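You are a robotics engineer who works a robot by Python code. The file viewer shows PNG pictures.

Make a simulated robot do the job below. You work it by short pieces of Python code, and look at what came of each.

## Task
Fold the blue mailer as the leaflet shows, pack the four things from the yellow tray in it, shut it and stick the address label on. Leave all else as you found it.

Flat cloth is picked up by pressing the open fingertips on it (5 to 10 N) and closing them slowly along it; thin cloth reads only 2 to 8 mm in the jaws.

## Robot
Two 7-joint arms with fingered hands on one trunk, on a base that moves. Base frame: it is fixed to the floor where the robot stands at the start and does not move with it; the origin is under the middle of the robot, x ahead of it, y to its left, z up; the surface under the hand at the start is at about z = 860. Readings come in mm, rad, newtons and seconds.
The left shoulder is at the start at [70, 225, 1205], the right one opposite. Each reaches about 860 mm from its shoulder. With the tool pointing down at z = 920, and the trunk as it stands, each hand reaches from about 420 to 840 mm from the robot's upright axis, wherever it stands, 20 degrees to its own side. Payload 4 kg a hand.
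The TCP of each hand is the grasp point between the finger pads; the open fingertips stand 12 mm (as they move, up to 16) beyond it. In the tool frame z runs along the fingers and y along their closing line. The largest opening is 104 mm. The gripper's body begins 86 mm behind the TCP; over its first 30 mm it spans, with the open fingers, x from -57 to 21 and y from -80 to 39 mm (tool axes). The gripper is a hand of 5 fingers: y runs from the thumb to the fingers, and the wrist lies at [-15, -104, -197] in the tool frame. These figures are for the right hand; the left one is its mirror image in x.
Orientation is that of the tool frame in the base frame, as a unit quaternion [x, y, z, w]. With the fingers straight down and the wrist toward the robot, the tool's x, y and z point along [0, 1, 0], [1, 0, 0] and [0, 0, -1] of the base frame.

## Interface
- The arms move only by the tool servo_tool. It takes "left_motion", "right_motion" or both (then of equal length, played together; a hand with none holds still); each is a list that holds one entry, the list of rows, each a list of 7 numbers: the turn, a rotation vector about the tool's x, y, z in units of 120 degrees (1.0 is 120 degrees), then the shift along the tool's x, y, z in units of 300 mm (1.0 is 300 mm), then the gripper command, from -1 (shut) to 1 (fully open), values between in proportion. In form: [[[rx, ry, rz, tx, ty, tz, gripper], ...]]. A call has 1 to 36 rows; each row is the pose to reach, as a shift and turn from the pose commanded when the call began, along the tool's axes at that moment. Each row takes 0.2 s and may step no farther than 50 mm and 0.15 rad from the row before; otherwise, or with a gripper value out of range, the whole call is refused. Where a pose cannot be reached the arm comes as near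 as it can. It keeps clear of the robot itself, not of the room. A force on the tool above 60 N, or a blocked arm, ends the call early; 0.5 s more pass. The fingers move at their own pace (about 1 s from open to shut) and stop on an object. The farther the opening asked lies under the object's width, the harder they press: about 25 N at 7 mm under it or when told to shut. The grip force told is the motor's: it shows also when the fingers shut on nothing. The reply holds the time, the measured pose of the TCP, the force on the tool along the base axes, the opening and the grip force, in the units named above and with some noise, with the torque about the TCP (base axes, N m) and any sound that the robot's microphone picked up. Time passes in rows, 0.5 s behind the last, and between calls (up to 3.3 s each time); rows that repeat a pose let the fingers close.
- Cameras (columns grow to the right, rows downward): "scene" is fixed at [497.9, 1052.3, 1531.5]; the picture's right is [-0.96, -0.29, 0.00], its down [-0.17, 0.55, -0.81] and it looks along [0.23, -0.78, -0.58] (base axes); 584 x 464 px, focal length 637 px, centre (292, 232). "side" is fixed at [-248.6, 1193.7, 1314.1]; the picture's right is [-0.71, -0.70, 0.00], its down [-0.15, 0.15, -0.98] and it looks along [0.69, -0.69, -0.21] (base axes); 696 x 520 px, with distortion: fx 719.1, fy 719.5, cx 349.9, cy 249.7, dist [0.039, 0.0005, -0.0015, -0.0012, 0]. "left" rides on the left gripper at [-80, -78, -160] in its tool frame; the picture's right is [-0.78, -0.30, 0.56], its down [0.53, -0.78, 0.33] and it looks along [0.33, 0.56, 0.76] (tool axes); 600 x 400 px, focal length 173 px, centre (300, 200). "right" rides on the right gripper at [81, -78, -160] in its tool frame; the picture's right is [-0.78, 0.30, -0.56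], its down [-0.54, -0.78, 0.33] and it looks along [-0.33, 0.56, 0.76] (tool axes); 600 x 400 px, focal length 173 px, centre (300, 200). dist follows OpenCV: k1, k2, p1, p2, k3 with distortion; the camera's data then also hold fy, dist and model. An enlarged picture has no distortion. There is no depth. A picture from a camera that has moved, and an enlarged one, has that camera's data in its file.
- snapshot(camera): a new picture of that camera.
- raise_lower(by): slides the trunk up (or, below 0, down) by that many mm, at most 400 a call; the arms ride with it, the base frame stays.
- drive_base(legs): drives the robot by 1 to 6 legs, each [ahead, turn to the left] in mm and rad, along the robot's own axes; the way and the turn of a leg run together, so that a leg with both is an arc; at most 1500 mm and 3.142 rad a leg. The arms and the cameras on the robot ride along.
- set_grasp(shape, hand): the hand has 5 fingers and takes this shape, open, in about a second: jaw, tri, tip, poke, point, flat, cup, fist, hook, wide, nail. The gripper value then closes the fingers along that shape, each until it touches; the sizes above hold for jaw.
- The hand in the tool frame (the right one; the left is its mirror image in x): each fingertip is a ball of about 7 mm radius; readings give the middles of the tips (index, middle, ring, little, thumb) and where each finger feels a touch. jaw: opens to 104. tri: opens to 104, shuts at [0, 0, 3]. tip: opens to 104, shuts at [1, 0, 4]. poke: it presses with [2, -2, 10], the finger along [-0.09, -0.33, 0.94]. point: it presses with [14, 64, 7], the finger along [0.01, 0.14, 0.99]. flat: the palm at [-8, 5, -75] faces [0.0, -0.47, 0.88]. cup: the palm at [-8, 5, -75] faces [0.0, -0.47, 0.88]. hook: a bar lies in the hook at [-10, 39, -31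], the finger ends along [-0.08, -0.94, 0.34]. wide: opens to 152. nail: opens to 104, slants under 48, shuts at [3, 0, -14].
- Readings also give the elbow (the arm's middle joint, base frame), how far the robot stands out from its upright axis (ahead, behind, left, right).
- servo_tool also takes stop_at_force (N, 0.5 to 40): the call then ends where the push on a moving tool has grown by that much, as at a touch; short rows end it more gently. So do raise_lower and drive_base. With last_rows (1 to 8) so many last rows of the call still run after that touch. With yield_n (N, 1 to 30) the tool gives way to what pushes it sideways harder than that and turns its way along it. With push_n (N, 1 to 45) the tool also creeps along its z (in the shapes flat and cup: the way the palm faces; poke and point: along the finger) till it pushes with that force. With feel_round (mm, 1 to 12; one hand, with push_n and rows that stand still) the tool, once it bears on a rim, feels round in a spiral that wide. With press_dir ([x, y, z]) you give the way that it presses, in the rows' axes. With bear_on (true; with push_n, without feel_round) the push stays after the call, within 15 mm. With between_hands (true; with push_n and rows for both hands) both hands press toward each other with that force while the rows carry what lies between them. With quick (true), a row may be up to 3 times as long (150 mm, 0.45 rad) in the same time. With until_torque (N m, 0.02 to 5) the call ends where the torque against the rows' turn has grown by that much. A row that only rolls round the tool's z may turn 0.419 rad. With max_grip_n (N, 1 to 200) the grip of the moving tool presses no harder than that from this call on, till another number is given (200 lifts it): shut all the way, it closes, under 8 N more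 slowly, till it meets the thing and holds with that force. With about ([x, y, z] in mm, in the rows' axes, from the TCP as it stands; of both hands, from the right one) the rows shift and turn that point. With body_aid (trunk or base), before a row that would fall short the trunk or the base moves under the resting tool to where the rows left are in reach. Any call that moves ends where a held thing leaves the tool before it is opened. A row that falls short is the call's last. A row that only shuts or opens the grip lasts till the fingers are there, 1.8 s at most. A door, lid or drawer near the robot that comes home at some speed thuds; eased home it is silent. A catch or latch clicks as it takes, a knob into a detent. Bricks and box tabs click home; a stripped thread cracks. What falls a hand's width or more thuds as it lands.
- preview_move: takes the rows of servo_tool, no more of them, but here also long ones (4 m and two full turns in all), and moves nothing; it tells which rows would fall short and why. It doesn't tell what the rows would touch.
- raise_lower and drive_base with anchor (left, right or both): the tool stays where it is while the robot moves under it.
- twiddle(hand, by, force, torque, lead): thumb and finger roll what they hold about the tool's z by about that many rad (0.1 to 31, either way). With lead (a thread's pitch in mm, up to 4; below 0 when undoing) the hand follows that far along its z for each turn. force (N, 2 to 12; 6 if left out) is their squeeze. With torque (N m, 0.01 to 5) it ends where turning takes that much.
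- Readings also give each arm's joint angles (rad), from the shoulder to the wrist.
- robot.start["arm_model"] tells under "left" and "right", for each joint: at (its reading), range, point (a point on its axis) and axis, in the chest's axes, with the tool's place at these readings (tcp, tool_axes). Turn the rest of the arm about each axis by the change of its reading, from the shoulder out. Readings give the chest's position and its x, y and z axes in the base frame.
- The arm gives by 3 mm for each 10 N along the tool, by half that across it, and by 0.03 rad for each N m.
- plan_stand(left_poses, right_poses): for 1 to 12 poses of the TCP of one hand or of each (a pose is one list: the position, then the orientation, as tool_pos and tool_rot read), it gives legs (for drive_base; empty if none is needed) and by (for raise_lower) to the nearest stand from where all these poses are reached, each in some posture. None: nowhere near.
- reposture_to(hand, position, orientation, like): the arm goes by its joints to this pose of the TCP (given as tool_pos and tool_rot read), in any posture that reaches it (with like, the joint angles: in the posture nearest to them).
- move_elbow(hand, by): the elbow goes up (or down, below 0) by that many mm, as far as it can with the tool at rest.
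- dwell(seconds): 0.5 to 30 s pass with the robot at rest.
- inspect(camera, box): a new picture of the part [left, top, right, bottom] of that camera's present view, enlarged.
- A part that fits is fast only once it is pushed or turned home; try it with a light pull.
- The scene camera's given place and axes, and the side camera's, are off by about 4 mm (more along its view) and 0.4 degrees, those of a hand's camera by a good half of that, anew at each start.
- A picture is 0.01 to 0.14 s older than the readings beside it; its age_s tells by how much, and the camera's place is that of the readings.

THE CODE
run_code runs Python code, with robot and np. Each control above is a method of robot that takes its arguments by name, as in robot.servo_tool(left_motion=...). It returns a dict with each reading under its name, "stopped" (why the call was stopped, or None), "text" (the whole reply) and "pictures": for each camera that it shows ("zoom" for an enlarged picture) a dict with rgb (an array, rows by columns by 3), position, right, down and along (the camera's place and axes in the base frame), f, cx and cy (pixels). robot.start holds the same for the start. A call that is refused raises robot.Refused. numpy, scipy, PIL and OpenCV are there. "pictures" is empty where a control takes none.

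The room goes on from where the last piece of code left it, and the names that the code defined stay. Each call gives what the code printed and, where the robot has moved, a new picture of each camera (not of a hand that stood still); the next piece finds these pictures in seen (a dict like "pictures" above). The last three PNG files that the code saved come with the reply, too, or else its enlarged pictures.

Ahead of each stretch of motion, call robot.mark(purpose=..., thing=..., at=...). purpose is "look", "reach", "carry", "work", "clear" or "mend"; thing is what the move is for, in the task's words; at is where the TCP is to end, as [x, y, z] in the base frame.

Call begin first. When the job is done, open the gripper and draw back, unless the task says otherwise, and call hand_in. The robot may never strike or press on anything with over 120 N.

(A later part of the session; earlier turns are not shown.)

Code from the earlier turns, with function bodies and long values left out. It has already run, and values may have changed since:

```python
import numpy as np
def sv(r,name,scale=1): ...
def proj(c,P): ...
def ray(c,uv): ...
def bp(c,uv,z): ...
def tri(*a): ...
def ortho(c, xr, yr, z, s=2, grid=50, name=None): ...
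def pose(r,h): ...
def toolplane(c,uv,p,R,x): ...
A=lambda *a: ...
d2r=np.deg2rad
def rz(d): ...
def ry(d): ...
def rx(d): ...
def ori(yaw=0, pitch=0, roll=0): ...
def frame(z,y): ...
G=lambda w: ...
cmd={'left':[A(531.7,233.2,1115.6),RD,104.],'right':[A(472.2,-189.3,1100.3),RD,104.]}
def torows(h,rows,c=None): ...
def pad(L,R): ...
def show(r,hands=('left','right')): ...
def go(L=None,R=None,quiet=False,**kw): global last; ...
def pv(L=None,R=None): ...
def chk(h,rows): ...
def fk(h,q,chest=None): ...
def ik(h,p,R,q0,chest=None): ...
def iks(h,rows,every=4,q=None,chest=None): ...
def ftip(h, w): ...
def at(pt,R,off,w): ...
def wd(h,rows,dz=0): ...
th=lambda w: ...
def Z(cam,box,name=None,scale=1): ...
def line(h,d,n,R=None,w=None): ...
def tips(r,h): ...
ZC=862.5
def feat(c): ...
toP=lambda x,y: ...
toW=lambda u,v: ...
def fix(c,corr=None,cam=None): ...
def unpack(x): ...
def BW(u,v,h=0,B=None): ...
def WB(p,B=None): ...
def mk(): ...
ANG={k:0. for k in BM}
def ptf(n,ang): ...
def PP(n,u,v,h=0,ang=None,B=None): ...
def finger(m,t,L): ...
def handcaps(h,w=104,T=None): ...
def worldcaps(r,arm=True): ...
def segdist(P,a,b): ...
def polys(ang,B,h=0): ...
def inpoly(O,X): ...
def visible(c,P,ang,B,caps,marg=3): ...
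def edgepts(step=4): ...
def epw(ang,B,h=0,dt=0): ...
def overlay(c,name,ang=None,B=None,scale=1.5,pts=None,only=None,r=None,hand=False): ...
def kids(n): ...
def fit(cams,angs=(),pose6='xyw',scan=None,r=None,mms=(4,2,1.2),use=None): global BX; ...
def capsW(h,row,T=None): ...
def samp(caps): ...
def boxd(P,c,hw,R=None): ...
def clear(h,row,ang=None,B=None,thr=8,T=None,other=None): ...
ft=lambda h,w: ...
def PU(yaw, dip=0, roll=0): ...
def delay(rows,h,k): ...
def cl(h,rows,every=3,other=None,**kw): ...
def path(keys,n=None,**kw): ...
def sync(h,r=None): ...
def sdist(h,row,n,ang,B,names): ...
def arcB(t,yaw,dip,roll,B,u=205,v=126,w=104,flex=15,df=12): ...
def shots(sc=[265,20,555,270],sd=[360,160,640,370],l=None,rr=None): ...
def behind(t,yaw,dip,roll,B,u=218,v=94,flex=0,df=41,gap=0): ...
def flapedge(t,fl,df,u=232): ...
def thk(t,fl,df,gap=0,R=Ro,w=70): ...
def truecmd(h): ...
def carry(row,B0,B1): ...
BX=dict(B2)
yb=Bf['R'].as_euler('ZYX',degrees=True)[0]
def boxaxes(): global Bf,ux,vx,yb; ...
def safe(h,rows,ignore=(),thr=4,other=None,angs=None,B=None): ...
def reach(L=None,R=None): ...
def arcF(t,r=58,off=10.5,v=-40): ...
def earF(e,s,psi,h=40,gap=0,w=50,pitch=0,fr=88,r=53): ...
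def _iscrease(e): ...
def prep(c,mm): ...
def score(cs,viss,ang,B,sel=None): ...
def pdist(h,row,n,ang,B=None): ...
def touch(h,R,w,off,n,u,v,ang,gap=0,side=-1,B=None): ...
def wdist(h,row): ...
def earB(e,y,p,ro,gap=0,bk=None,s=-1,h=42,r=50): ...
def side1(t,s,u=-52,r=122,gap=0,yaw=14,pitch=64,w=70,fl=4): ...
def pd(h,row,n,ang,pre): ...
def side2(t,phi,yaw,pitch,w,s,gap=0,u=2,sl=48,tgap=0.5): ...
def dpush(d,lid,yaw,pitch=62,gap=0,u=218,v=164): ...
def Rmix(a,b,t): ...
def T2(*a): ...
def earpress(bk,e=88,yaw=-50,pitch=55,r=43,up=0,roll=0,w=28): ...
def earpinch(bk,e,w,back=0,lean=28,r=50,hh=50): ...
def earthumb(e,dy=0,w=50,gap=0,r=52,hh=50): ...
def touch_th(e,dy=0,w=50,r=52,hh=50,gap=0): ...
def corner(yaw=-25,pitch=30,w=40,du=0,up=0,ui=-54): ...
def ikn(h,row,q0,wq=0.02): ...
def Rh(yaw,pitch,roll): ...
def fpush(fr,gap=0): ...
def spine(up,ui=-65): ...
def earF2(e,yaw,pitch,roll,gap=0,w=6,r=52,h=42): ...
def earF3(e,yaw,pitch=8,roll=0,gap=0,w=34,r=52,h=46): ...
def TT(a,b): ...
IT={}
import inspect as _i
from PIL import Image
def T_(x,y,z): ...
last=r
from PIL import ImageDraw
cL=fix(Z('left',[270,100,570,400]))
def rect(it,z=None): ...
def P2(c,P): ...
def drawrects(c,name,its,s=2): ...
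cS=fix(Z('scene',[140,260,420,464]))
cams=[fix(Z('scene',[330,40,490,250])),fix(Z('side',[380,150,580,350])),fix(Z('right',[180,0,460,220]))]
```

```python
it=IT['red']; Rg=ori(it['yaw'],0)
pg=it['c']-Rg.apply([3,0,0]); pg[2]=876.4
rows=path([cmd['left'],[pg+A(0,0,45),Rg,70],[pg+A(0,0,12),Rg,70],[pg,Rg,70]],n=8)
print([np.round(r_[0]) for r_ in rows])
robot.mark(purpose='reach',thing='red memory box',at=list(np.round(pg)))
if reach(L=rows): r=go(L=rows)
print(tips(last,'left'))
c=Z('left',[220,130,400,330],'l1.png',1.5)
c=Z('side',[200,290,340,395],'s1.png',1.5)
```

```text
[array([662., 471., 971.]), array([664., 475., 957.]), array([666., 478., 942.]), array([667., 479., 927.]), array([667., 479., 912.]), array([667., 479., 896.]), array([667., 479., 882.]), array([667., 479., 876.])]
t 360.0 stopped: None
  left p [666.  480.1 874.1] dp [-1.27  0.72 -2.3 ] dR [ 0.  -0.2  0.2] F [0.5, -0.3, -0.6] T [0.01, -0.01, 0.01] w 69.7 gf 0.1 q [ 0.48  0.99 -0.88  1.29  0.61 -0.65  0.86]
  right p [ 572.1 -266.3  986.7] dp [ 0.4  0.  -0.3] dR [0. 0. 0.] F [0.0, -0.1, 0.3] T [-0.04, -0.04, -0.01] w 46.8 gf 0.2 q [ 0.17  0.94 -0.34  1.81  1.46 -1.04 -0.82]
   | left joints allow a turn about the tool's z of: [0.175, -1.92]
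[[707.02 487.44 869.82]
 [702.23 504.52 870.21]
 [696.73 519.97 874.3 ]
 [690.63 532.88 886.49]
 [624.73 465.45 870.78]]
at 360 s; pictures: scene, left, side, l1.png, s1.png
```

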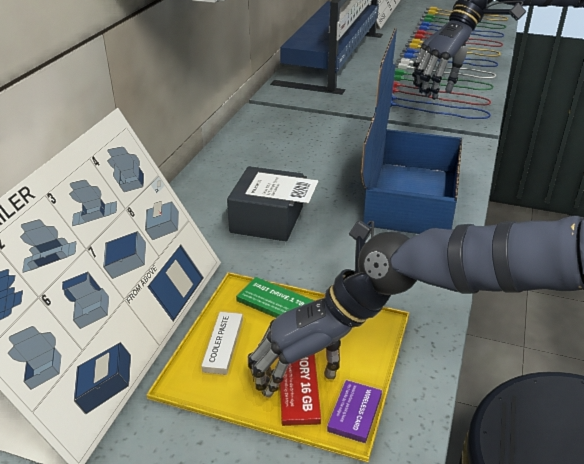

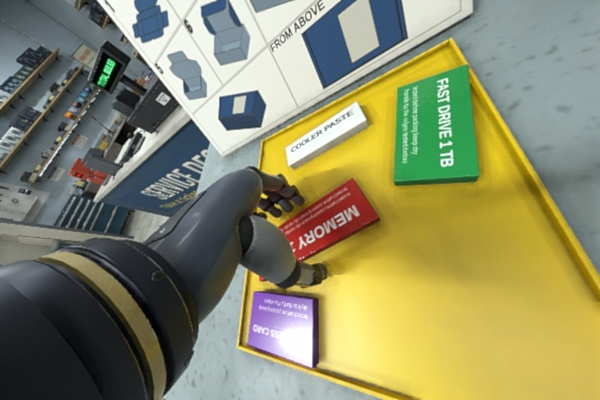

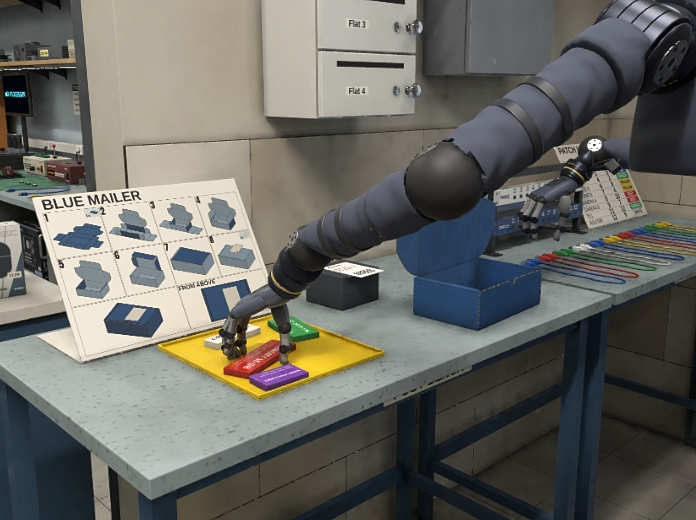

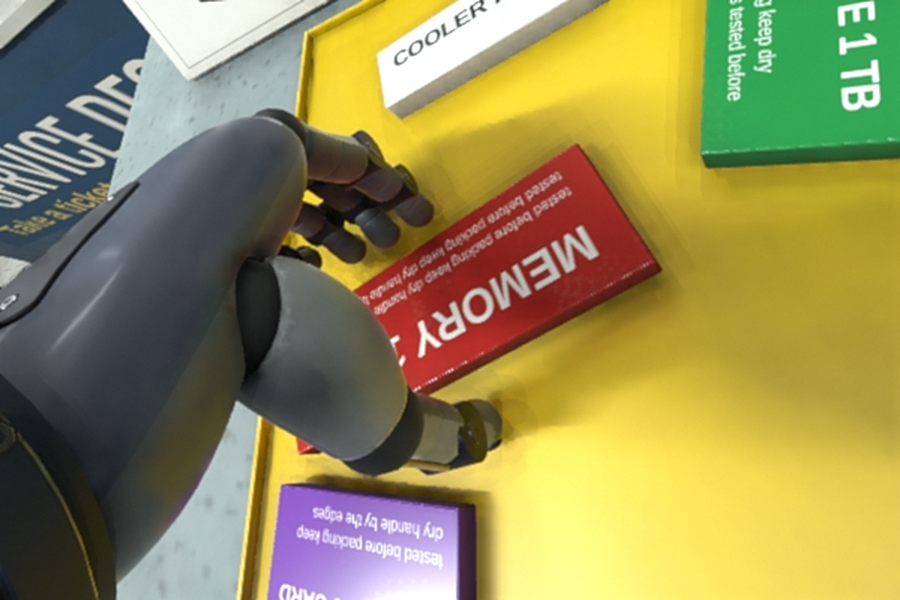

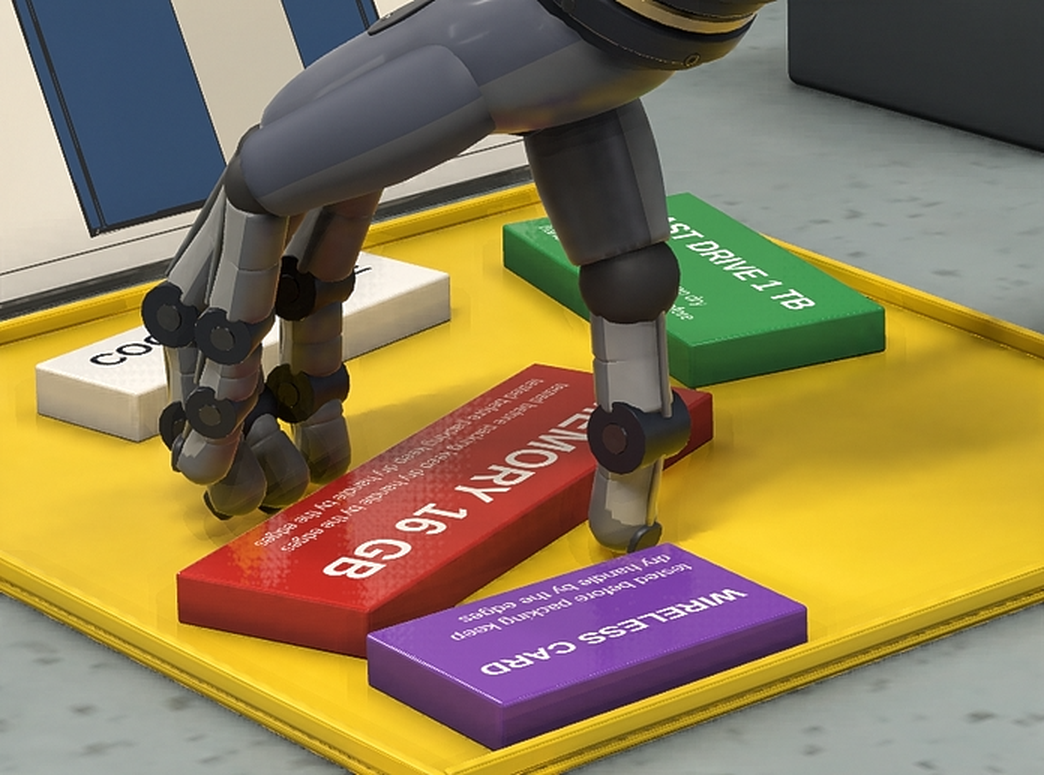

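```python
def item_clear(row,half,thick,off=(3,0),zoff=0):
    # item corners in box frame; returns lowest h and extents
    p,R,w=row; pts=[p+R.apply([off[0]+sx*half[0],off[1]+sy*half[1],12+zoff]) for sx in(-1,1) for sy in (-1,1)]
    return np.array([WB(x) for x in pts])
p,R,w=cmd['left']
robot.mark(purpose='reach',thing='red memory box',at=list(np.round(p)))
r=go(L=[[p,R,54],[p,R,30]],max_grip_n=15)
zg=last['left_tool_pos'][2]
W=last['left_gripper_width']
Rb=ori(yb,0)
tgt=BW(-8,-3,0); 
over=[A(tgt[0],tgt[1],975),Rb,30]
keys=[cmd['left'],[p+A(-2,-3,30),R,30],[A(635,400,965),Rmix(R,Rb,0.25),30],[A(578,200,990),Rmix(R,Rb,0.85),30],[A(579,20,986),Rb,30],[A(tgt[0],tgt[1],950),Rb,30],[A(tgt[0],tgt[1],886),Rb,30]]
rows=path(keys,n=24)
for r_ in rows:
    c_=item_clear(r_,(74,25),12); print(np.round(r_[0]),'v',np.round([c_[:,1].min(),c_[:,1].max()]),'u',np.round([c_[:,0].min(),c_[:,0].max()]),'h',round(c_[:,2].min()),clear('left',[r_[0],r_[1],49],None,None,12,None,cmd['right']))
print(reach(L=rows))
```

```text
t 361.9 stopped: None
  left p [666.  480.4 874.2] dp [-1.27  1.02 -2.2 ] dR [ 0.1 -0.1  0.2] F [0.6, 0.6, -0.6] T [-0.05, -0.02, 0.01] w 45.3 gf 15.6 q [ 0.48  0.99 -0.88  1.29  0.61 -0.65  0.86]
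  right p [ 572.2 -266.3  986.7] dp [ 0.5  0.  -0.3] dR [ 0.1 -0.   0. ] F [0.7, 0.9, -1.2] T [0.04, 0.03, 0.0] w 46.8 gf 0.0 q [ 0.17  0.94 -0.34  1.81  1.46 -1.04 -0.82]
   | left_mean force: [-0.16, 0.06, -0.11]
   | left_touch: [[-5.9, 27.2, 4.0], [11.2, 25.5, 3.2], [27.5, 25.6, 0.2], -, [-0.8, -23.8, 2.9]]
   | right_mean force: [-0.08, -0.09, -0.3]
   | left joints allow a turn about the tool's z of: [0.175, -1.92]
[667. 479. 881.] v [433. 589.] u [ 53. 144.] h 6 {'table': ('mid3', 9.8)}
[667. 478. 893.] v [432. 589.] u [ 52. 143.] h 18 {}
[665. 476. 910.] v [430. 586.] u [ 50. 141.] h 35 {}
[659. 462. 930.] v [417. 573.] u [ 44. 134.] h 55 {}
[648. 434. 951.] v [389. 545.] u [ 34. 120.] h 76 {}
[636. 403. 964.] v [359. 515.] u [ 23. 105.] h 90 {}
[626. 375. 971.] v [331. 486.] u [14. 92.] h 96 {}
[614. 345. 977.] v [302. 456.] u [ 3. 77.] h 102 {}
[602. 313. 982.] v [271. 425.] u [-8. 61.] h 107 {}
[591. 280. 986.] v [240. 392.] u [-18.  47.] h 111 {}
[583. 247. 988.] v [208. 359.] u [-25.  35.] h 114 {}
[579. 215. 990.] v [176. 326.] u [-30.  28.] h 115 {}
[578. 182. 990.] v [143. 293.] u [-31.  25.] h 115 {}
[578. 148. 990.] v [110. 259.] u [-31.  23.] h 115 {}
[578. 114. 989.] v [ 76. 225.] u [-32.  21.] h 115 {}
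[578.  80. 988.] v [ 42. 191.] u [-32.  19.] h 114 {}
[579.  47. 987.] v [ 10. 158.] u [-33.  17.] h 113 {}
[579.  17. 986.] v [-21. 127.] u [-34.  16.] h 111 {}
[581. -19. 971.] v [-57.  91.] u [-33.  17.] h 97 {}
[582. -36. 948.] v [-74.  74.] u [-33.  17.] h 74 {}
[582. -36. 925.] v [-74.  74.] u [-33.  17.] h 50 {}
[582. -36. 904.] v [-74.  74.] u [-33.  17.] h 30 {}
[582. -36. 891.] v [-74.  74.] u [-33.  17.] h 16 {}
[582. -36. 886.] v [-74.  74.] u [-33.  17.] h 12 {}
True
at 362 s; pictures: scene, left, side
```

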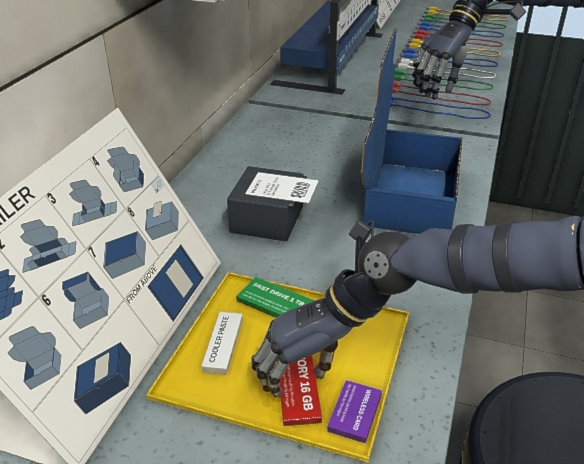

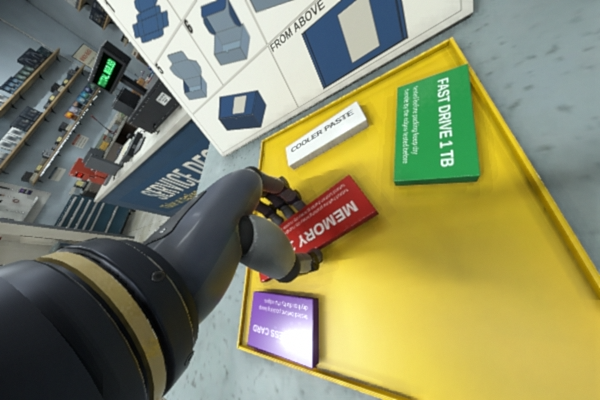

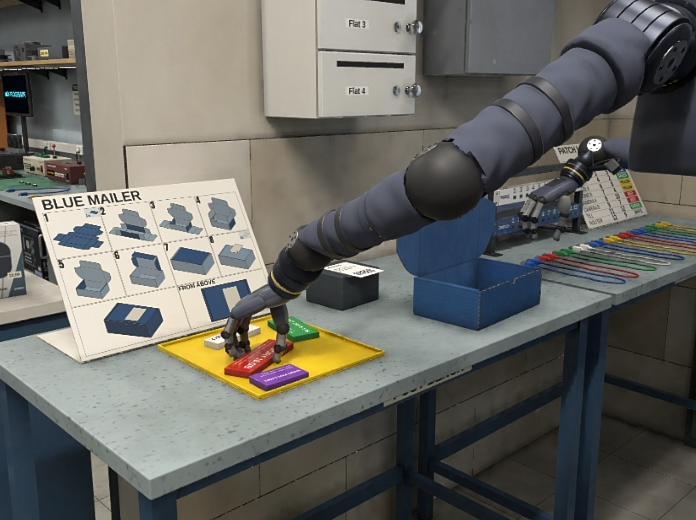

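```python
keys[-1]=[A(tgt[0],tgt[1],878.5),Rb,30]
rows=path(keys,n=24)
robot.mark(purpose='carry',thing='red memory box',at=list(np.round(keys[-1][0])))
r=go(L=rows)
c=Z('right',[180,20,380,220],'r1.png',1.5)
c=Z('left',[220,130,400,330],'l1.png',1.5)
```

```text
t 367.1 stopped: None
  left p [581.8 -37.7 877.2] dp [-0.14 -1.48 -1.3 ] dR [-0.1  0.1  0. ] F [0.7, 0.3, -0.1] T [0.0, 0.0, 0.0] w 44.6 gf 14.3 q [ 0.56  0.17 -1.28  1.55 -0.04 -1.39  1.33]
  right p [ 572.1 -266.3  986.7] dp [ 0.4  0.  -0.3] dR [ 0.1 -0.   0. ] F [-0.8, 0.0, -0.4] T [0.01, 0.04, 0.01] w 46.8 gf 0.1 q [ 0.17  0.94 -0.34  1.81  1.46 -1.04 -0.82]
   | left_touch: [[-5.9, 26.3, 4.6], [10.5, 26.4, 4.2], [27.3, 26.1, 1.7], -, [-0.3, -21.8, 2.9]]
   | left joints allow a turn about the tool's z of: [2.967, -0.698]
at 367 s; pictures: scene, left, side, r1.png, l1.png
```

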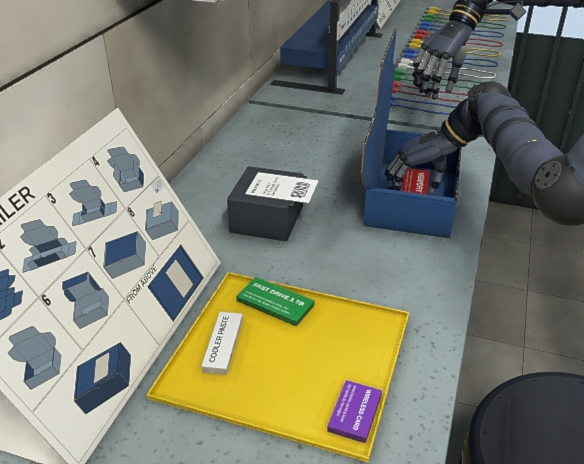

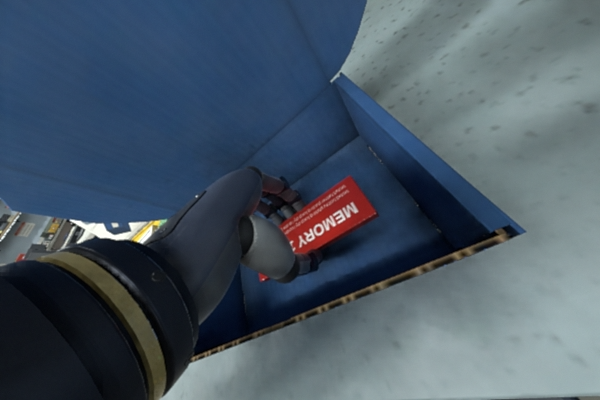

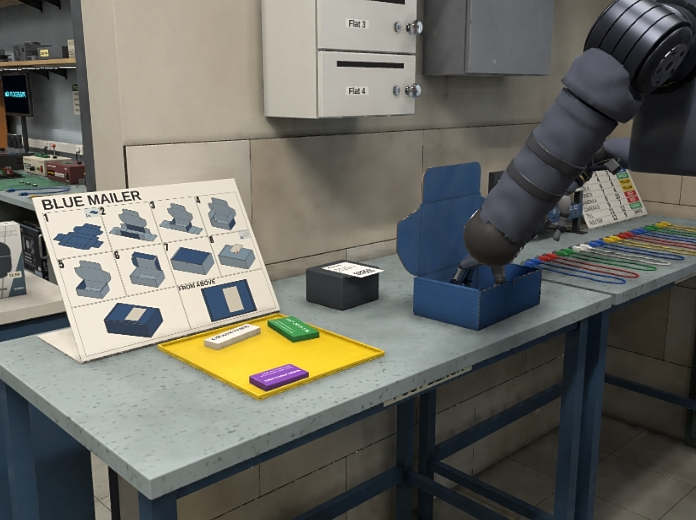

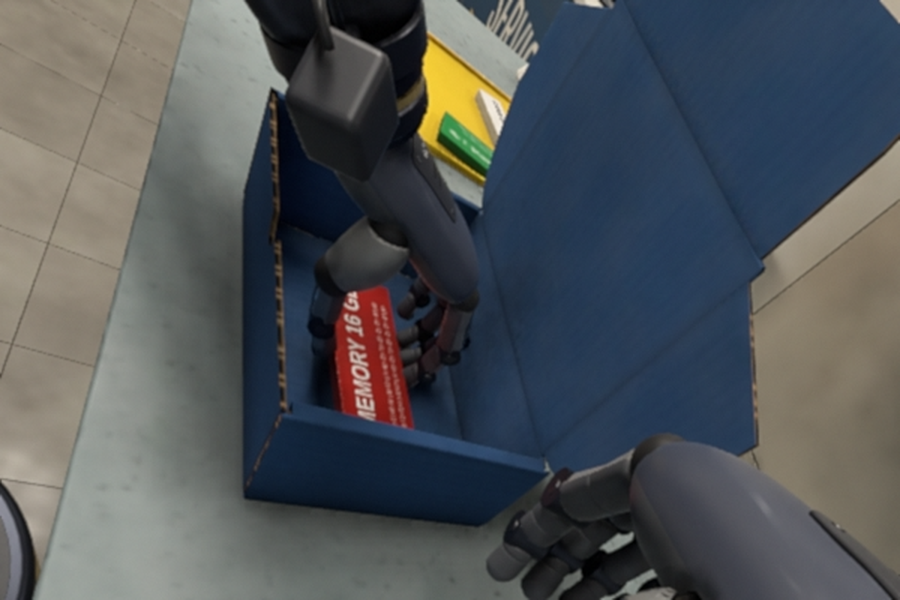

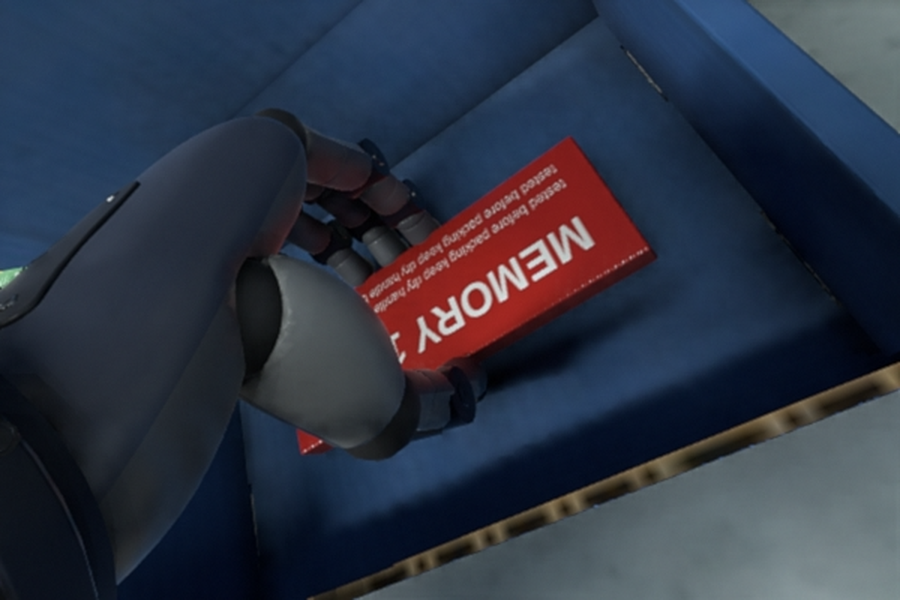

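```python
WM={'left':104,'right':104}
def torows(h,rows,c=None):
    p0,R0,_=c or cmd[h]; out=[]
    for p,R,w in rows:
        out.append([float(x) for x in np.r_[(R0.inv()*R).as_rotvec()/d2r(120),R0.inv().apply(np.array(p)-p0)/300,np.clip(w/WM[h]*2-1,-1,1)]])
    return [out]
print(G(52),G(0),G(104))
p,R,w=cmd['left']
pd_=p+A(0,0,-2.5)
robot.mark(purpose='carry',thing='red memory box',at=list(np.round(pd_)))
r=go(L=[[pd_,R,30],[pd_,R,50],[pd_,R,58],[pd_,R,58]])
it=IT['green']; Rg=ori(it['yaw'],0)
pg=it['c']-Rg.apply([4,0,0]); pg[2]=876
keys=[cmd['left'],[pd_+A(-1,0,35),R,58],[pd_+A(-3,8,88),R,58],[A(577,90,985),R,60],[A(600,235,985),Rmix(R,Rg,0.4),76],[A(700,332,960),Rg,100],[pg+A(-4,0,52),Rg,104]]
rows=path(keys,n=20)
ok=safe('left',rows,('base','table'),8,other=[cmd['right']]); print(ok)
robot.mark(purpose='reach',thing='green drive box',at=list(np.round(pg)))
if ok and reach(L=rows):
    r=go(L=rows)
    r=robot.set_grasp(shape='wide',hand='left'); last=r; WM['left']=152; cmd['left'][2]=152; show(r); print(r['left_fingertips'])
c=Z('right',[180,20,380,220],'r1.png',1.5)
```

```text
0.0 -1.0 1.0
t 368.6 stopped: None
  left p [581.4 -36.8 875.8] dp [-0.54 -0.58 -0.2 ] dR [-0.2 -0.1  0. ] F [0.0, -0.4, 0.0] T [0.0, 0.04, -0.02] w 57.2 gf 0.0 q [ 0.56  0.17 -1.28  1.55 -0.04 -1.38  1.33]
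  right p [ 572.2 -266.5  986.6] dp [ 0.5 -0.2 -0.4] dR [ 0.1 -0.   0. ] F [0.1, -0.6, 0.8] T [0.02, 0.02, 0.02] w 46.8 gf 0.1 q [ 0.17  0.94 -0.34  1.81  1.46 -1.04 -0.82]
   | left_mean force: [-0.09, 0.03, -0.03]
   | right_mean force: [0.25, 0.22, -0.1]
   | left joints allow a turn about the tool's z of: [2.967, -0.698]
True
t 373.1 stopped: None
  left p [737.4 341.5 925.9] dp [-0.98 -0.91 -2.1 ] dR [-0.2  0.1  0.1] F [-0.3, -0.1, -0.5] T [0.01, -0.03, 0.01] w 98.0 gf 0.0 q [ 0.76  0.84 -1.01  1.25  1.03 -0.69  0.13]
  right p [ 572.1 -266.4  986.7] dp [ 0.4 -0.1 -0.3] dR [0. 0. 0.] F [-0.2, 0.0, 0.3] T [-0.04, 0.02, 0.03] w 46.8 gf 0.0 q [ 0.17  0.94 -0.34  1.81  1.46 -1.04 -0.83]
   | left joints allow a turn about the tool's z of: [1.047, -2.269]
t 374.0 stopped: None
  left p [737.4 341.3 925.7] dp [-0.98 -1.11 -2.3 ] dR [-0.2  0.   0.1] F [-0.7, 0.6, 0.1] T [0.01, -0.02, 0.0] w 146.6 gf 0.0 q [ 0.76  0.84 -1.01  1.26  1.03 -0.69  0.13]
  right p [ 572.2 -266.3  986.7] dp [ 0.5  0.  -0.3] dR [ 0.1 -0.   0. ] F [0.0, -0.7, -0.2] T [0.0, 0.02, 0.02] w 46.8 gf 0.1 q [ 0.17  0.94 -0.34  1.81  1.46 -1.04 -0.83]
[[-6.6, 82.2, -12.9], [11.2, 80.3, -11.0], [28.2, 79.6, -14.2], [45.0, 73.5, -33.3], [0.0, -82.2, -13.4]]
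at 374 s; pictures: scene, left, side, r1.png
```

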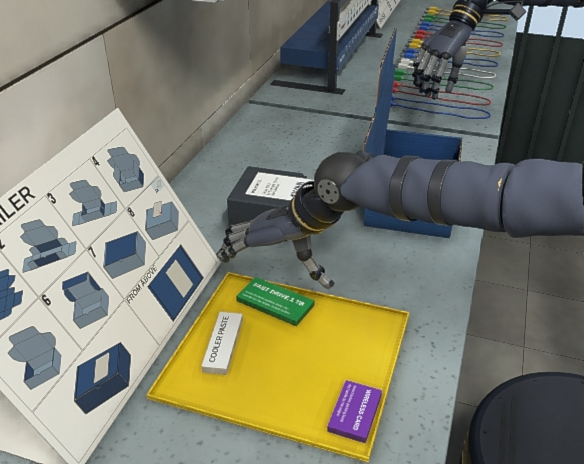

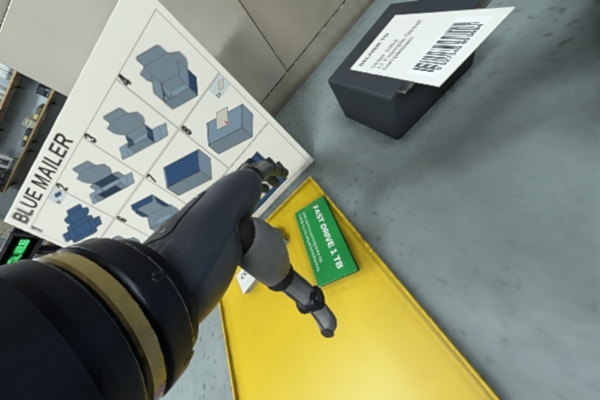

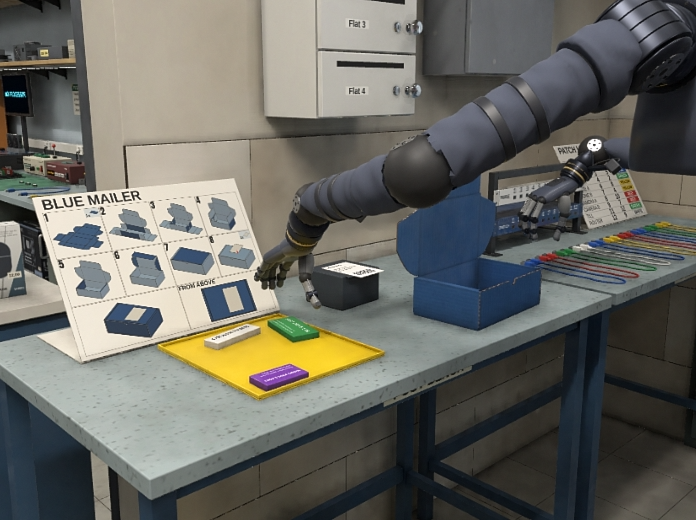

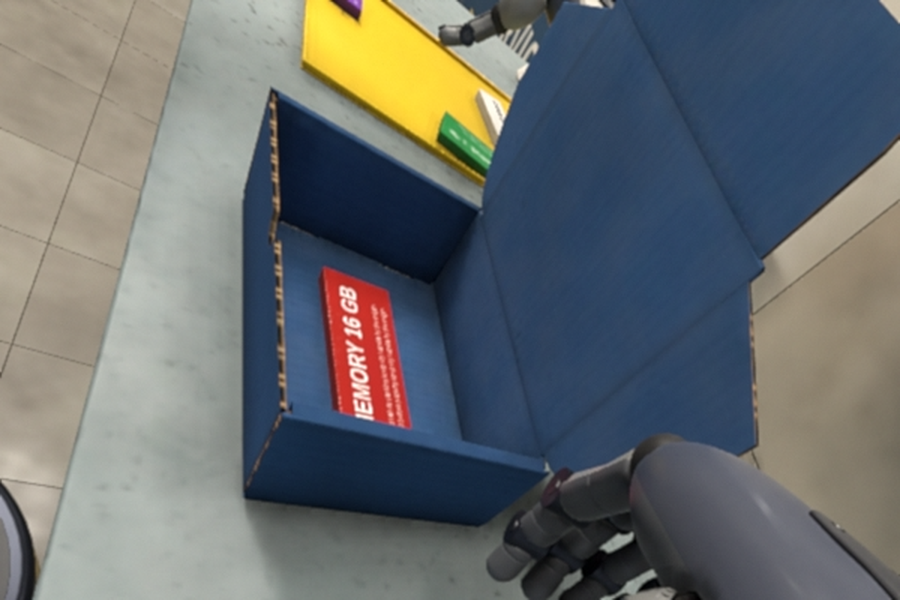

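```python
LABC=[fix(Z('left',[320,0,530,140],'lab1.png',1.5))]
p,R,w=cmd['left']
pg[2]=877
rows=path([cmd['left'],[pg+A(-1,0,25),Rg,126],[pg,Rg,124]],n=6)
robot.mark(purpose='reach',thing='green drive box',at=list(np.round(pg)))
r=go(L=rows)
print(r['left_fingertips']); print(tips(last,'left'))
c=Z('left',[220,130,400,350],'l1.png',1.5)
c=Z('scene',[220,250,340,345],'s1.png',1.5)
```

```text
t 375.7 stopped: None
  left p [741.1 343.8 876.1] dp [-1.28  1.39 -0.9 ] dR [-0.2  0.1  0.1] F [-0.6, 0.5, 0.3] T [-0.03, 0.01, 0.0] w 123.8 gf 0.1 q [ 0.73  0.75 -1.02  1.08  1.07 -0.58  0.02]
  right p [ 572.1 -266.4  986.7] dp [ 0.4 -0.1 -0.3] dR [ 0.1 -0.   0. ] F [-0.3, -0.8, -0.4] T [0.02, 0.02, 0.01] w 46.8 gf 0.1 q [ 0.17  0.94 -0.34  1.81  1.46 -1.04 -0.83]
   | left joints allow a turn about the tool's z of: [0.0, -1.92]
[[-5.9, 67.9, -3.5], [10.6, 69.3, -2.2], [26.7, 69.9, -4.8], [43.4, 64.0, -24.5], [-0.2, -69.1, -3.2]]
[[805.76 322.24 879.56]
 [810.97 337.96 878.19]
 [815.31 353.48 880.72]
 [813.5  371.18 900.35]
 [673.86 359.73 879.36]]
at 376 s; pictures: scene, left, side, lab1.png, l1.png, s1.png
```

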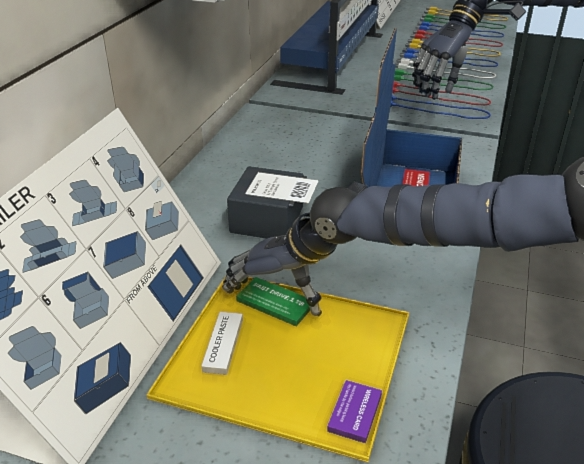

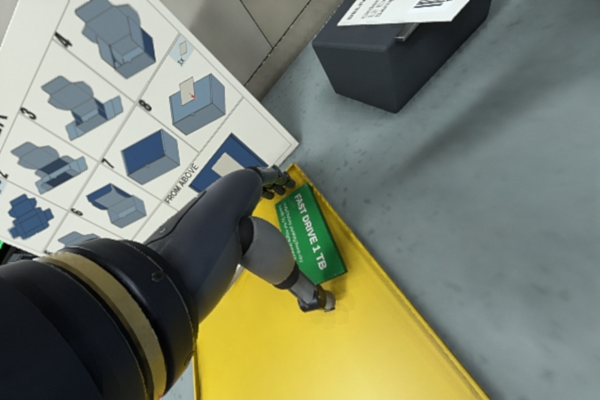

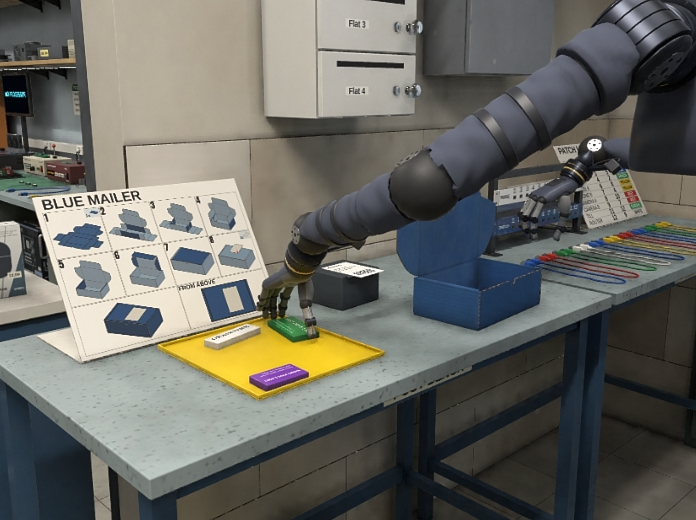

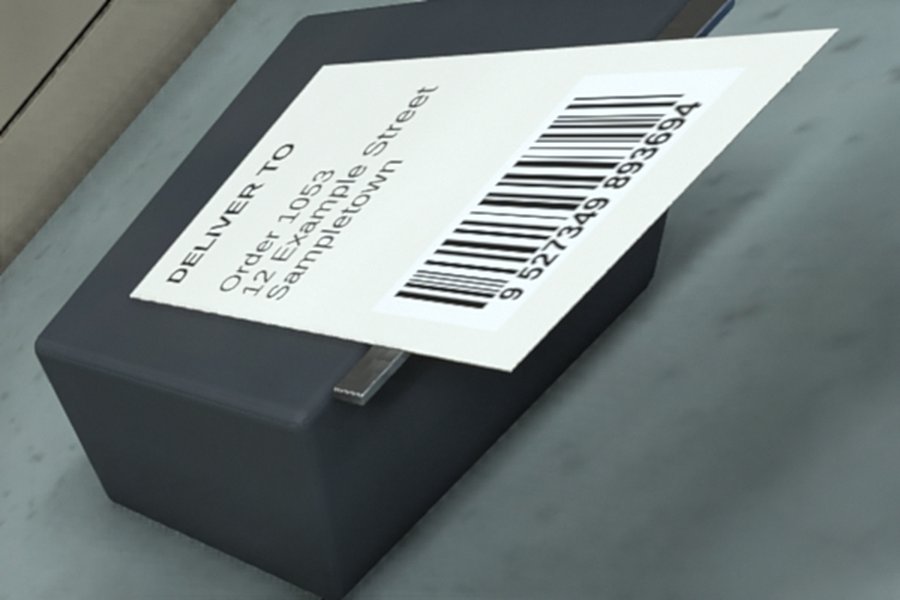

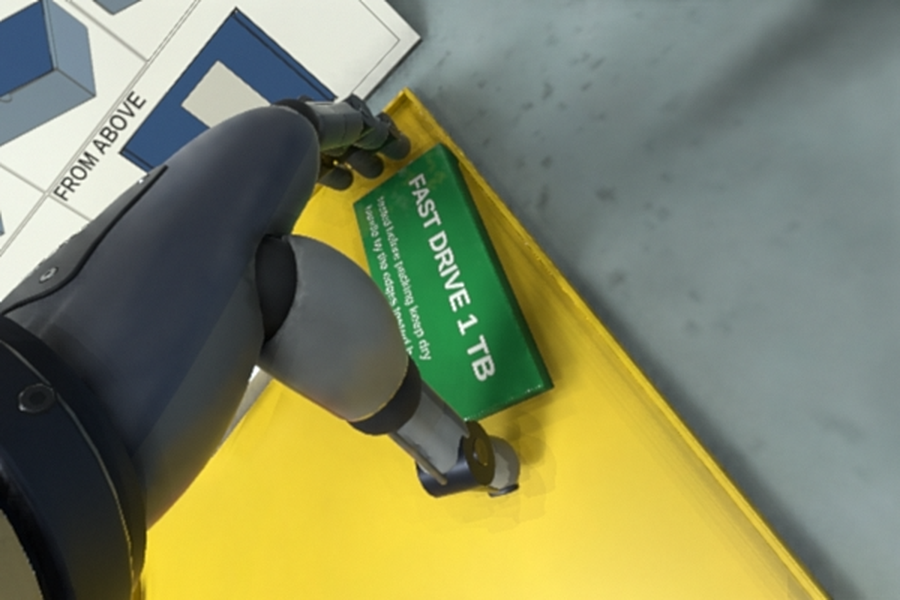

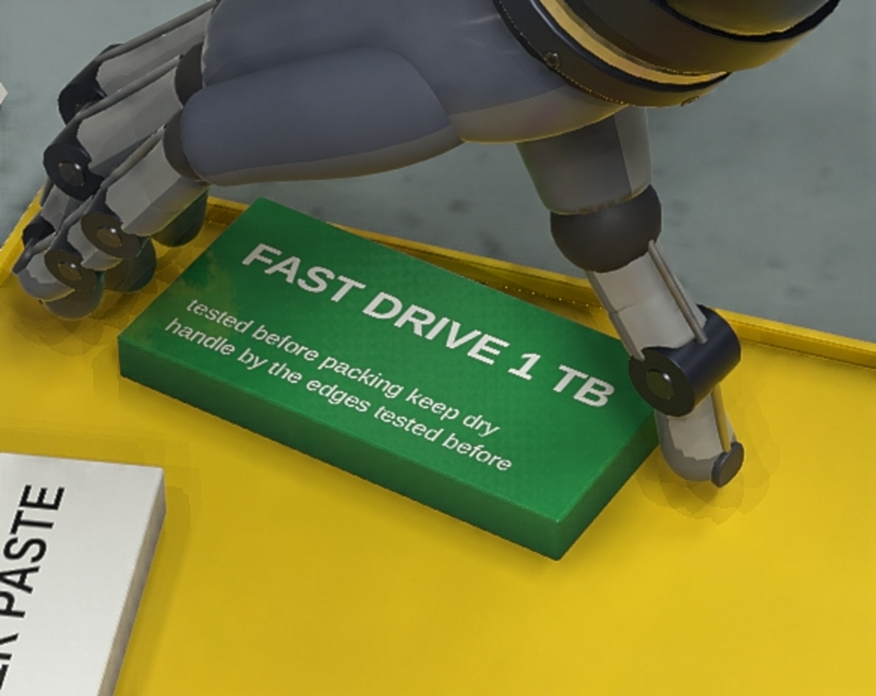

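```python
p,R,w=cmd['left']
p2=p+A(0.5,-0.5,-4.5)
r=go(L=[[p2,R,120],[p2,R,112],[p2,R,88]],max_grip_n=15)
print(r['left_fingertips']); print(tips(last,'left'))
c=Z('scene',[220,250,340,345],'s1.png',1.5)
```

```text
t 377.2 stopped: None
  left p [742.3 341.8 872.5] dp [-0.58 -0.11  0.  ] dR [-0.1 -0.1  0.1] F [-1.1, -0.3, 2.3] T [0.0, -0.01, -0.01] w 111.9 gf 14.9 q [ 0.73  0.74 -1.02  1.07  1.07 -0.58  0.02]
  right p [ 571.9 -266.5  986.7] dp [ 0.2 -0.2 -0.3] dR [ 0.1 -0.1 -0. ] F [0.5, 0.1, 0.1] T [0.01, 0.0, 0.02] w 46.8 gf 0.0 q [ 0.17  0.94 -0.34  1.81  1.46 -1.04 -0.83]
   | left_mean force: [0.03, -0.13, 1.64]
   | left_touch: [[-6.4, 55.9, -3.2], [8.9, 58.8, 3.9], [28.3, 55.8, -1.7], -, [0.1, -54.4, -2.0]]
   | right_mean force: [-0.06, 0.35, 0.26]
   | left joints allow a turn about the tool's z of: [0.0, -1.92]
[[-5.4, 61.2, 1.1], [10.4, 61.2, 1.2], [27.4, 61.3, -0.6], [43.2, 56.6, -19.6], [0.3, -58.3, 1.7]]
[[800.55 322.27 871.5 ]
 [804.24 337.64 871.38]
 [808.3  354.15 873.16]
 [807.39 370.64 892.14]
 [685.68 355.68 870.71]]
at 377 s; pictures: scene, left, side, s1.png
```

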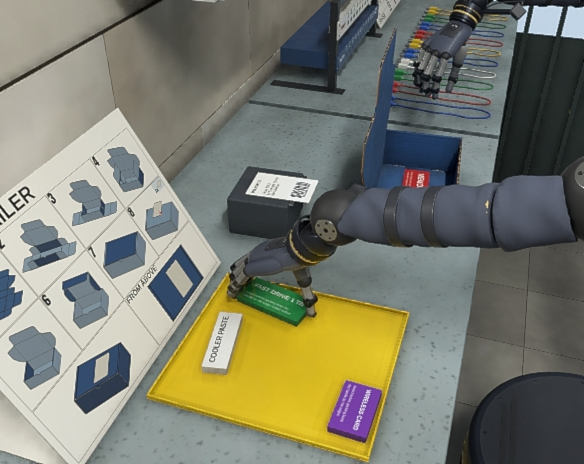

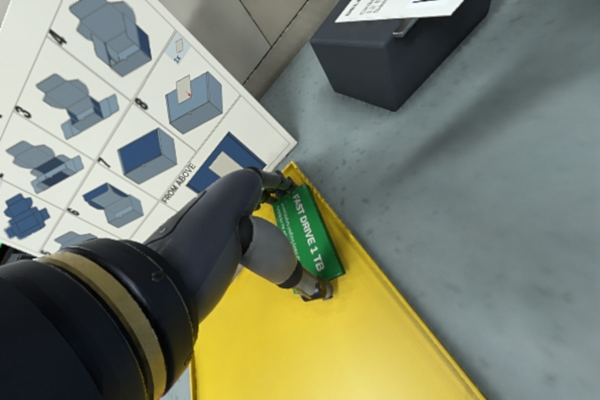

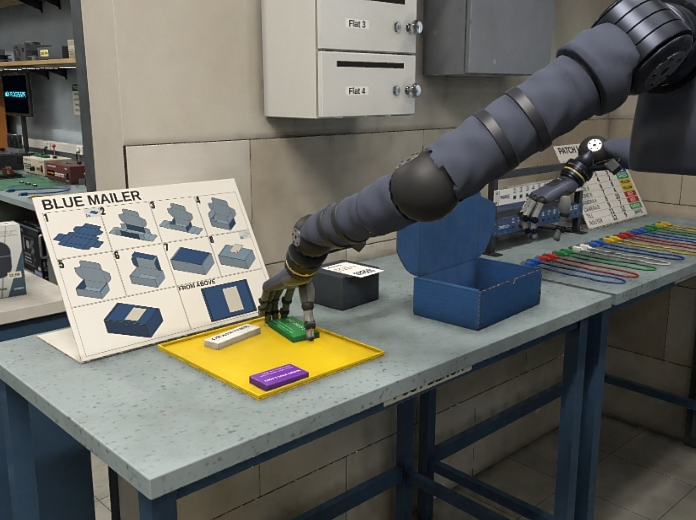

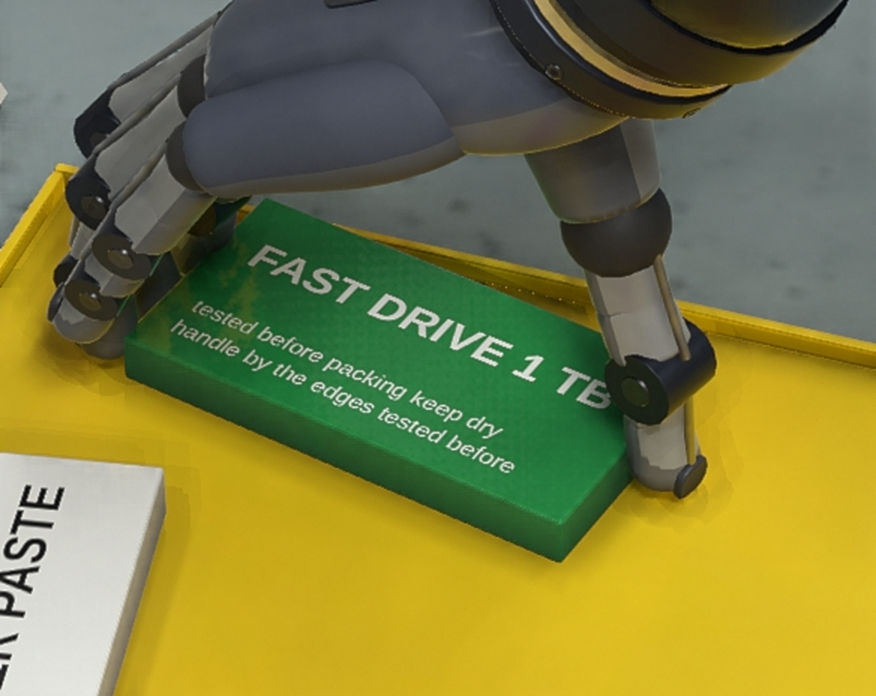

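```python
p,R,w=cmd['left']
Rb=ori(yb-90,0)
tgt=BW(-10,0,0)
T_now=np.array(last['left_fingertips'])
keys=[cmd['left'],[p+A(0,2,28),R,88],[A(690,322,955),Rmix(R,Rb,0.2),88],[A(592,215,990),Rmix(R,Rb,0.68),88],[A(577,60,992),Rmix(R,Rb,0.97),88],[A(tgt[0],tgt[1]+6,968),Rb,88],[A(tgt[0],tgt[1],935),Rb,88],[A(tgt[0],tgt[1],887.5),Rb,88]]
rows=path(keys,n=23)
for r_ in rows:
    c_=item_clear(r_,(28,55),12,off=(4,0)); print(np.round(r_[0]),'v',np.round([c_[:,1].min(),c_[:,1].max()]),'u',np.round([c_[:,0].min(),c_[:,0].max()]),'h',round(c_[:,2].min()),clear('left',[r_[0],r_[1],108],None,None,14,None,cmd['right']))
print(reach(L=rows))
c=fix(Z('right',[180,20,380,220]))
print([np.round(WB(bp(c,uv,ZC+12.5))) for uv in [(321/1.5,269/1.5),(389/1.5,291/1.5)]])
```

```text
[743. 342. 877.] v [330. 414.] u [109. 231.] h 2 {'table': ('mid3', 6.1)}
[743. 344. 890.] v [331. 416.] u [109. 231.] h 15 {}
[742. 344. 908.] v [331. 416.] u [108. 230.] h 33 {}
[726. 338. 930.] v [323. 414.] u [ 91. 214.] h 56 {}
[698. 326. 951.] v [307. 408.] u [ 63. 187.] h 76 {}
[677. 314. 961.] v [292. 400.] u [ 43. 165.] h 87 {}
[656. 299. 970.] v [275. 389.] u [ 23. 143.] h 96 {}
[636. 283. 978.] v [257. 375.] u [  5. 120.] h 103 {}
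[618. 264. 983.] v [237. 358.] u [-11.  99.] h 109 {}
[603. 243. 988.] v [215. 338.] u [-24.  80.] h 113 {}
[593. 220. 990.] v [192. 316.] u [-31.  66.] h 115 {}
[588. 194. 991.] v [166. 289.] u [-33.  56.] h 116 {'dustL': ('lit2', 6.4)}
[583. 161. 991.] v [135. 255.] u [-34.  46.] h 117 {'dustL': ('lit2', 10.9)}
[580. 125. 992.] v [100. 217.] u [-35.  36.] h 117 {}
[578.  89. 992.] v [ 65. 179.] u [-35.  29.] h 117 {}
[577.  54. 992.] v [ 32. 144.] u [-35.  25.] h 117 {}
[578.  15. 987.] v [ -7. 104.] u [-34.  23.] h 112 {}
[580. -18. 976.] v [-40.  70.] u [-34.  22.] h 101 {}
[580. -31. 955.] v [-53.  57.] u [-34.  22.] h 80 {}
[580. -33. 924.] v [-55.  55.] u [-34.  22.] h 50 {}
[580. -33. 904.] v [-55.  55.] u [-34.  22.] h 29 {}
[580. -33. 892.] v [-55.  55.] u [-34.  22.] h 17 {}
[580. -33. 888.] v [-55.  55.] u [-34.  22.] h 13 {'base': ('mid3', 13.7)}
True
[array([-34.,  67.,  12.]), array([18., 73., 12.])]
at 377 s; pictures: scene, side, 627_zoom.png
```

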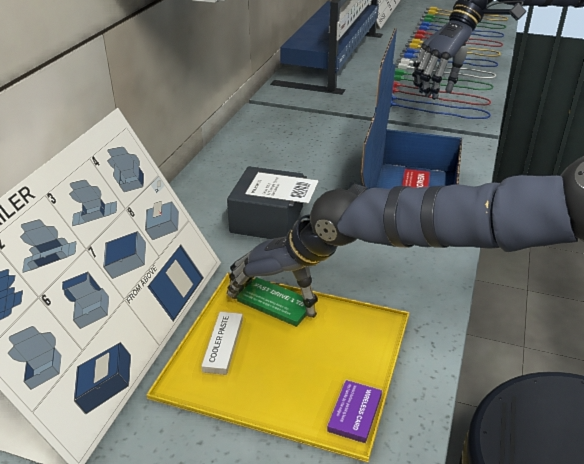

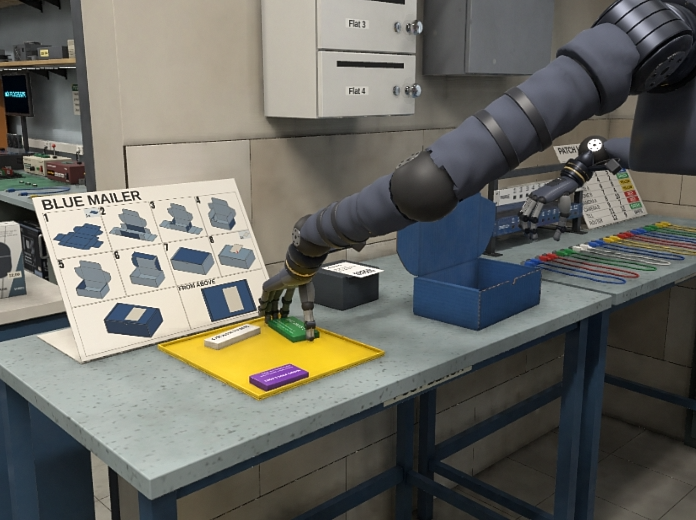

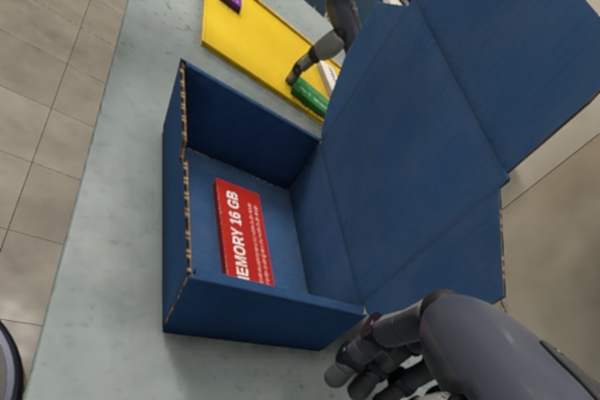

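```python
tgt=BW(-11,0,0)
keys=[cmd['left'],[p+A(0,2,28),R,88],[A(680,326,955),Rmix(R,Rb,0.25),88],[A(575,225,990),Rmix(R,Rb,0.75),88],[A(568,65,992),Rmix(R,Rb,0.99),88],[A(tgt[0],tgt[1]+6,968),Rb,88],[A(tgt[0],tgt[1],935),Rb,88],[A(tgt[0],tgt[1],887.5),Rb,88]]
rows=path(keys,n=23)
ok=safe('left',[[a,b,108] for a,b,_ in rows],('table','base'),14,other=[cmd['right']]); print(ok)
robot.mark(purpose='carry',thing='green drive box',at=list(np.round(keys[-1][0])))
if ok and reach(L=rows):
    r=go(L=rows)
    c=Z('right',[180,20,380,220],'r1.png',1.5)
    c=Z('left',[220,130,400,330],'l1.png',1.5)
```

```text
True
t 382.3 stopped: None
  left p [578.9 -32.7 887.4] dp [ 0.08  0.65 -0.1 ] dR [-0.3  0.2  0.2] F [0.6, 0.1, 0.5] T [0.01, 0.0, -0.01] w 100.9 gf 15.2 q [ 0.78  0.34 -1.28  1.38  1.26 -0.88 -0.72]
  right p [ 572.2 -266.3  986.6] dp [ 0.5  0.  -0.4] dR [ 0.1 -0.   0. ] F [0.1, -0.8, 0.5] T [0.0, -0.01, 0.01] w 46.8 gf 0.1 q [ 0.17  0.94 -0.34  1.81  1.46 -1.04 -0.83]
   | left_touch: [[-5.1, 56.1, -1.4], [11.4, 56.2, 3.0], [28.1, 55.9, -1.5], -, [0.3, -53.5, -1.1]]
   | left joints allow a turn about the tool's z of: [1.571, -2.094]
at 382 s; pictures: scene, left, side, r1.png, l1.png
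```

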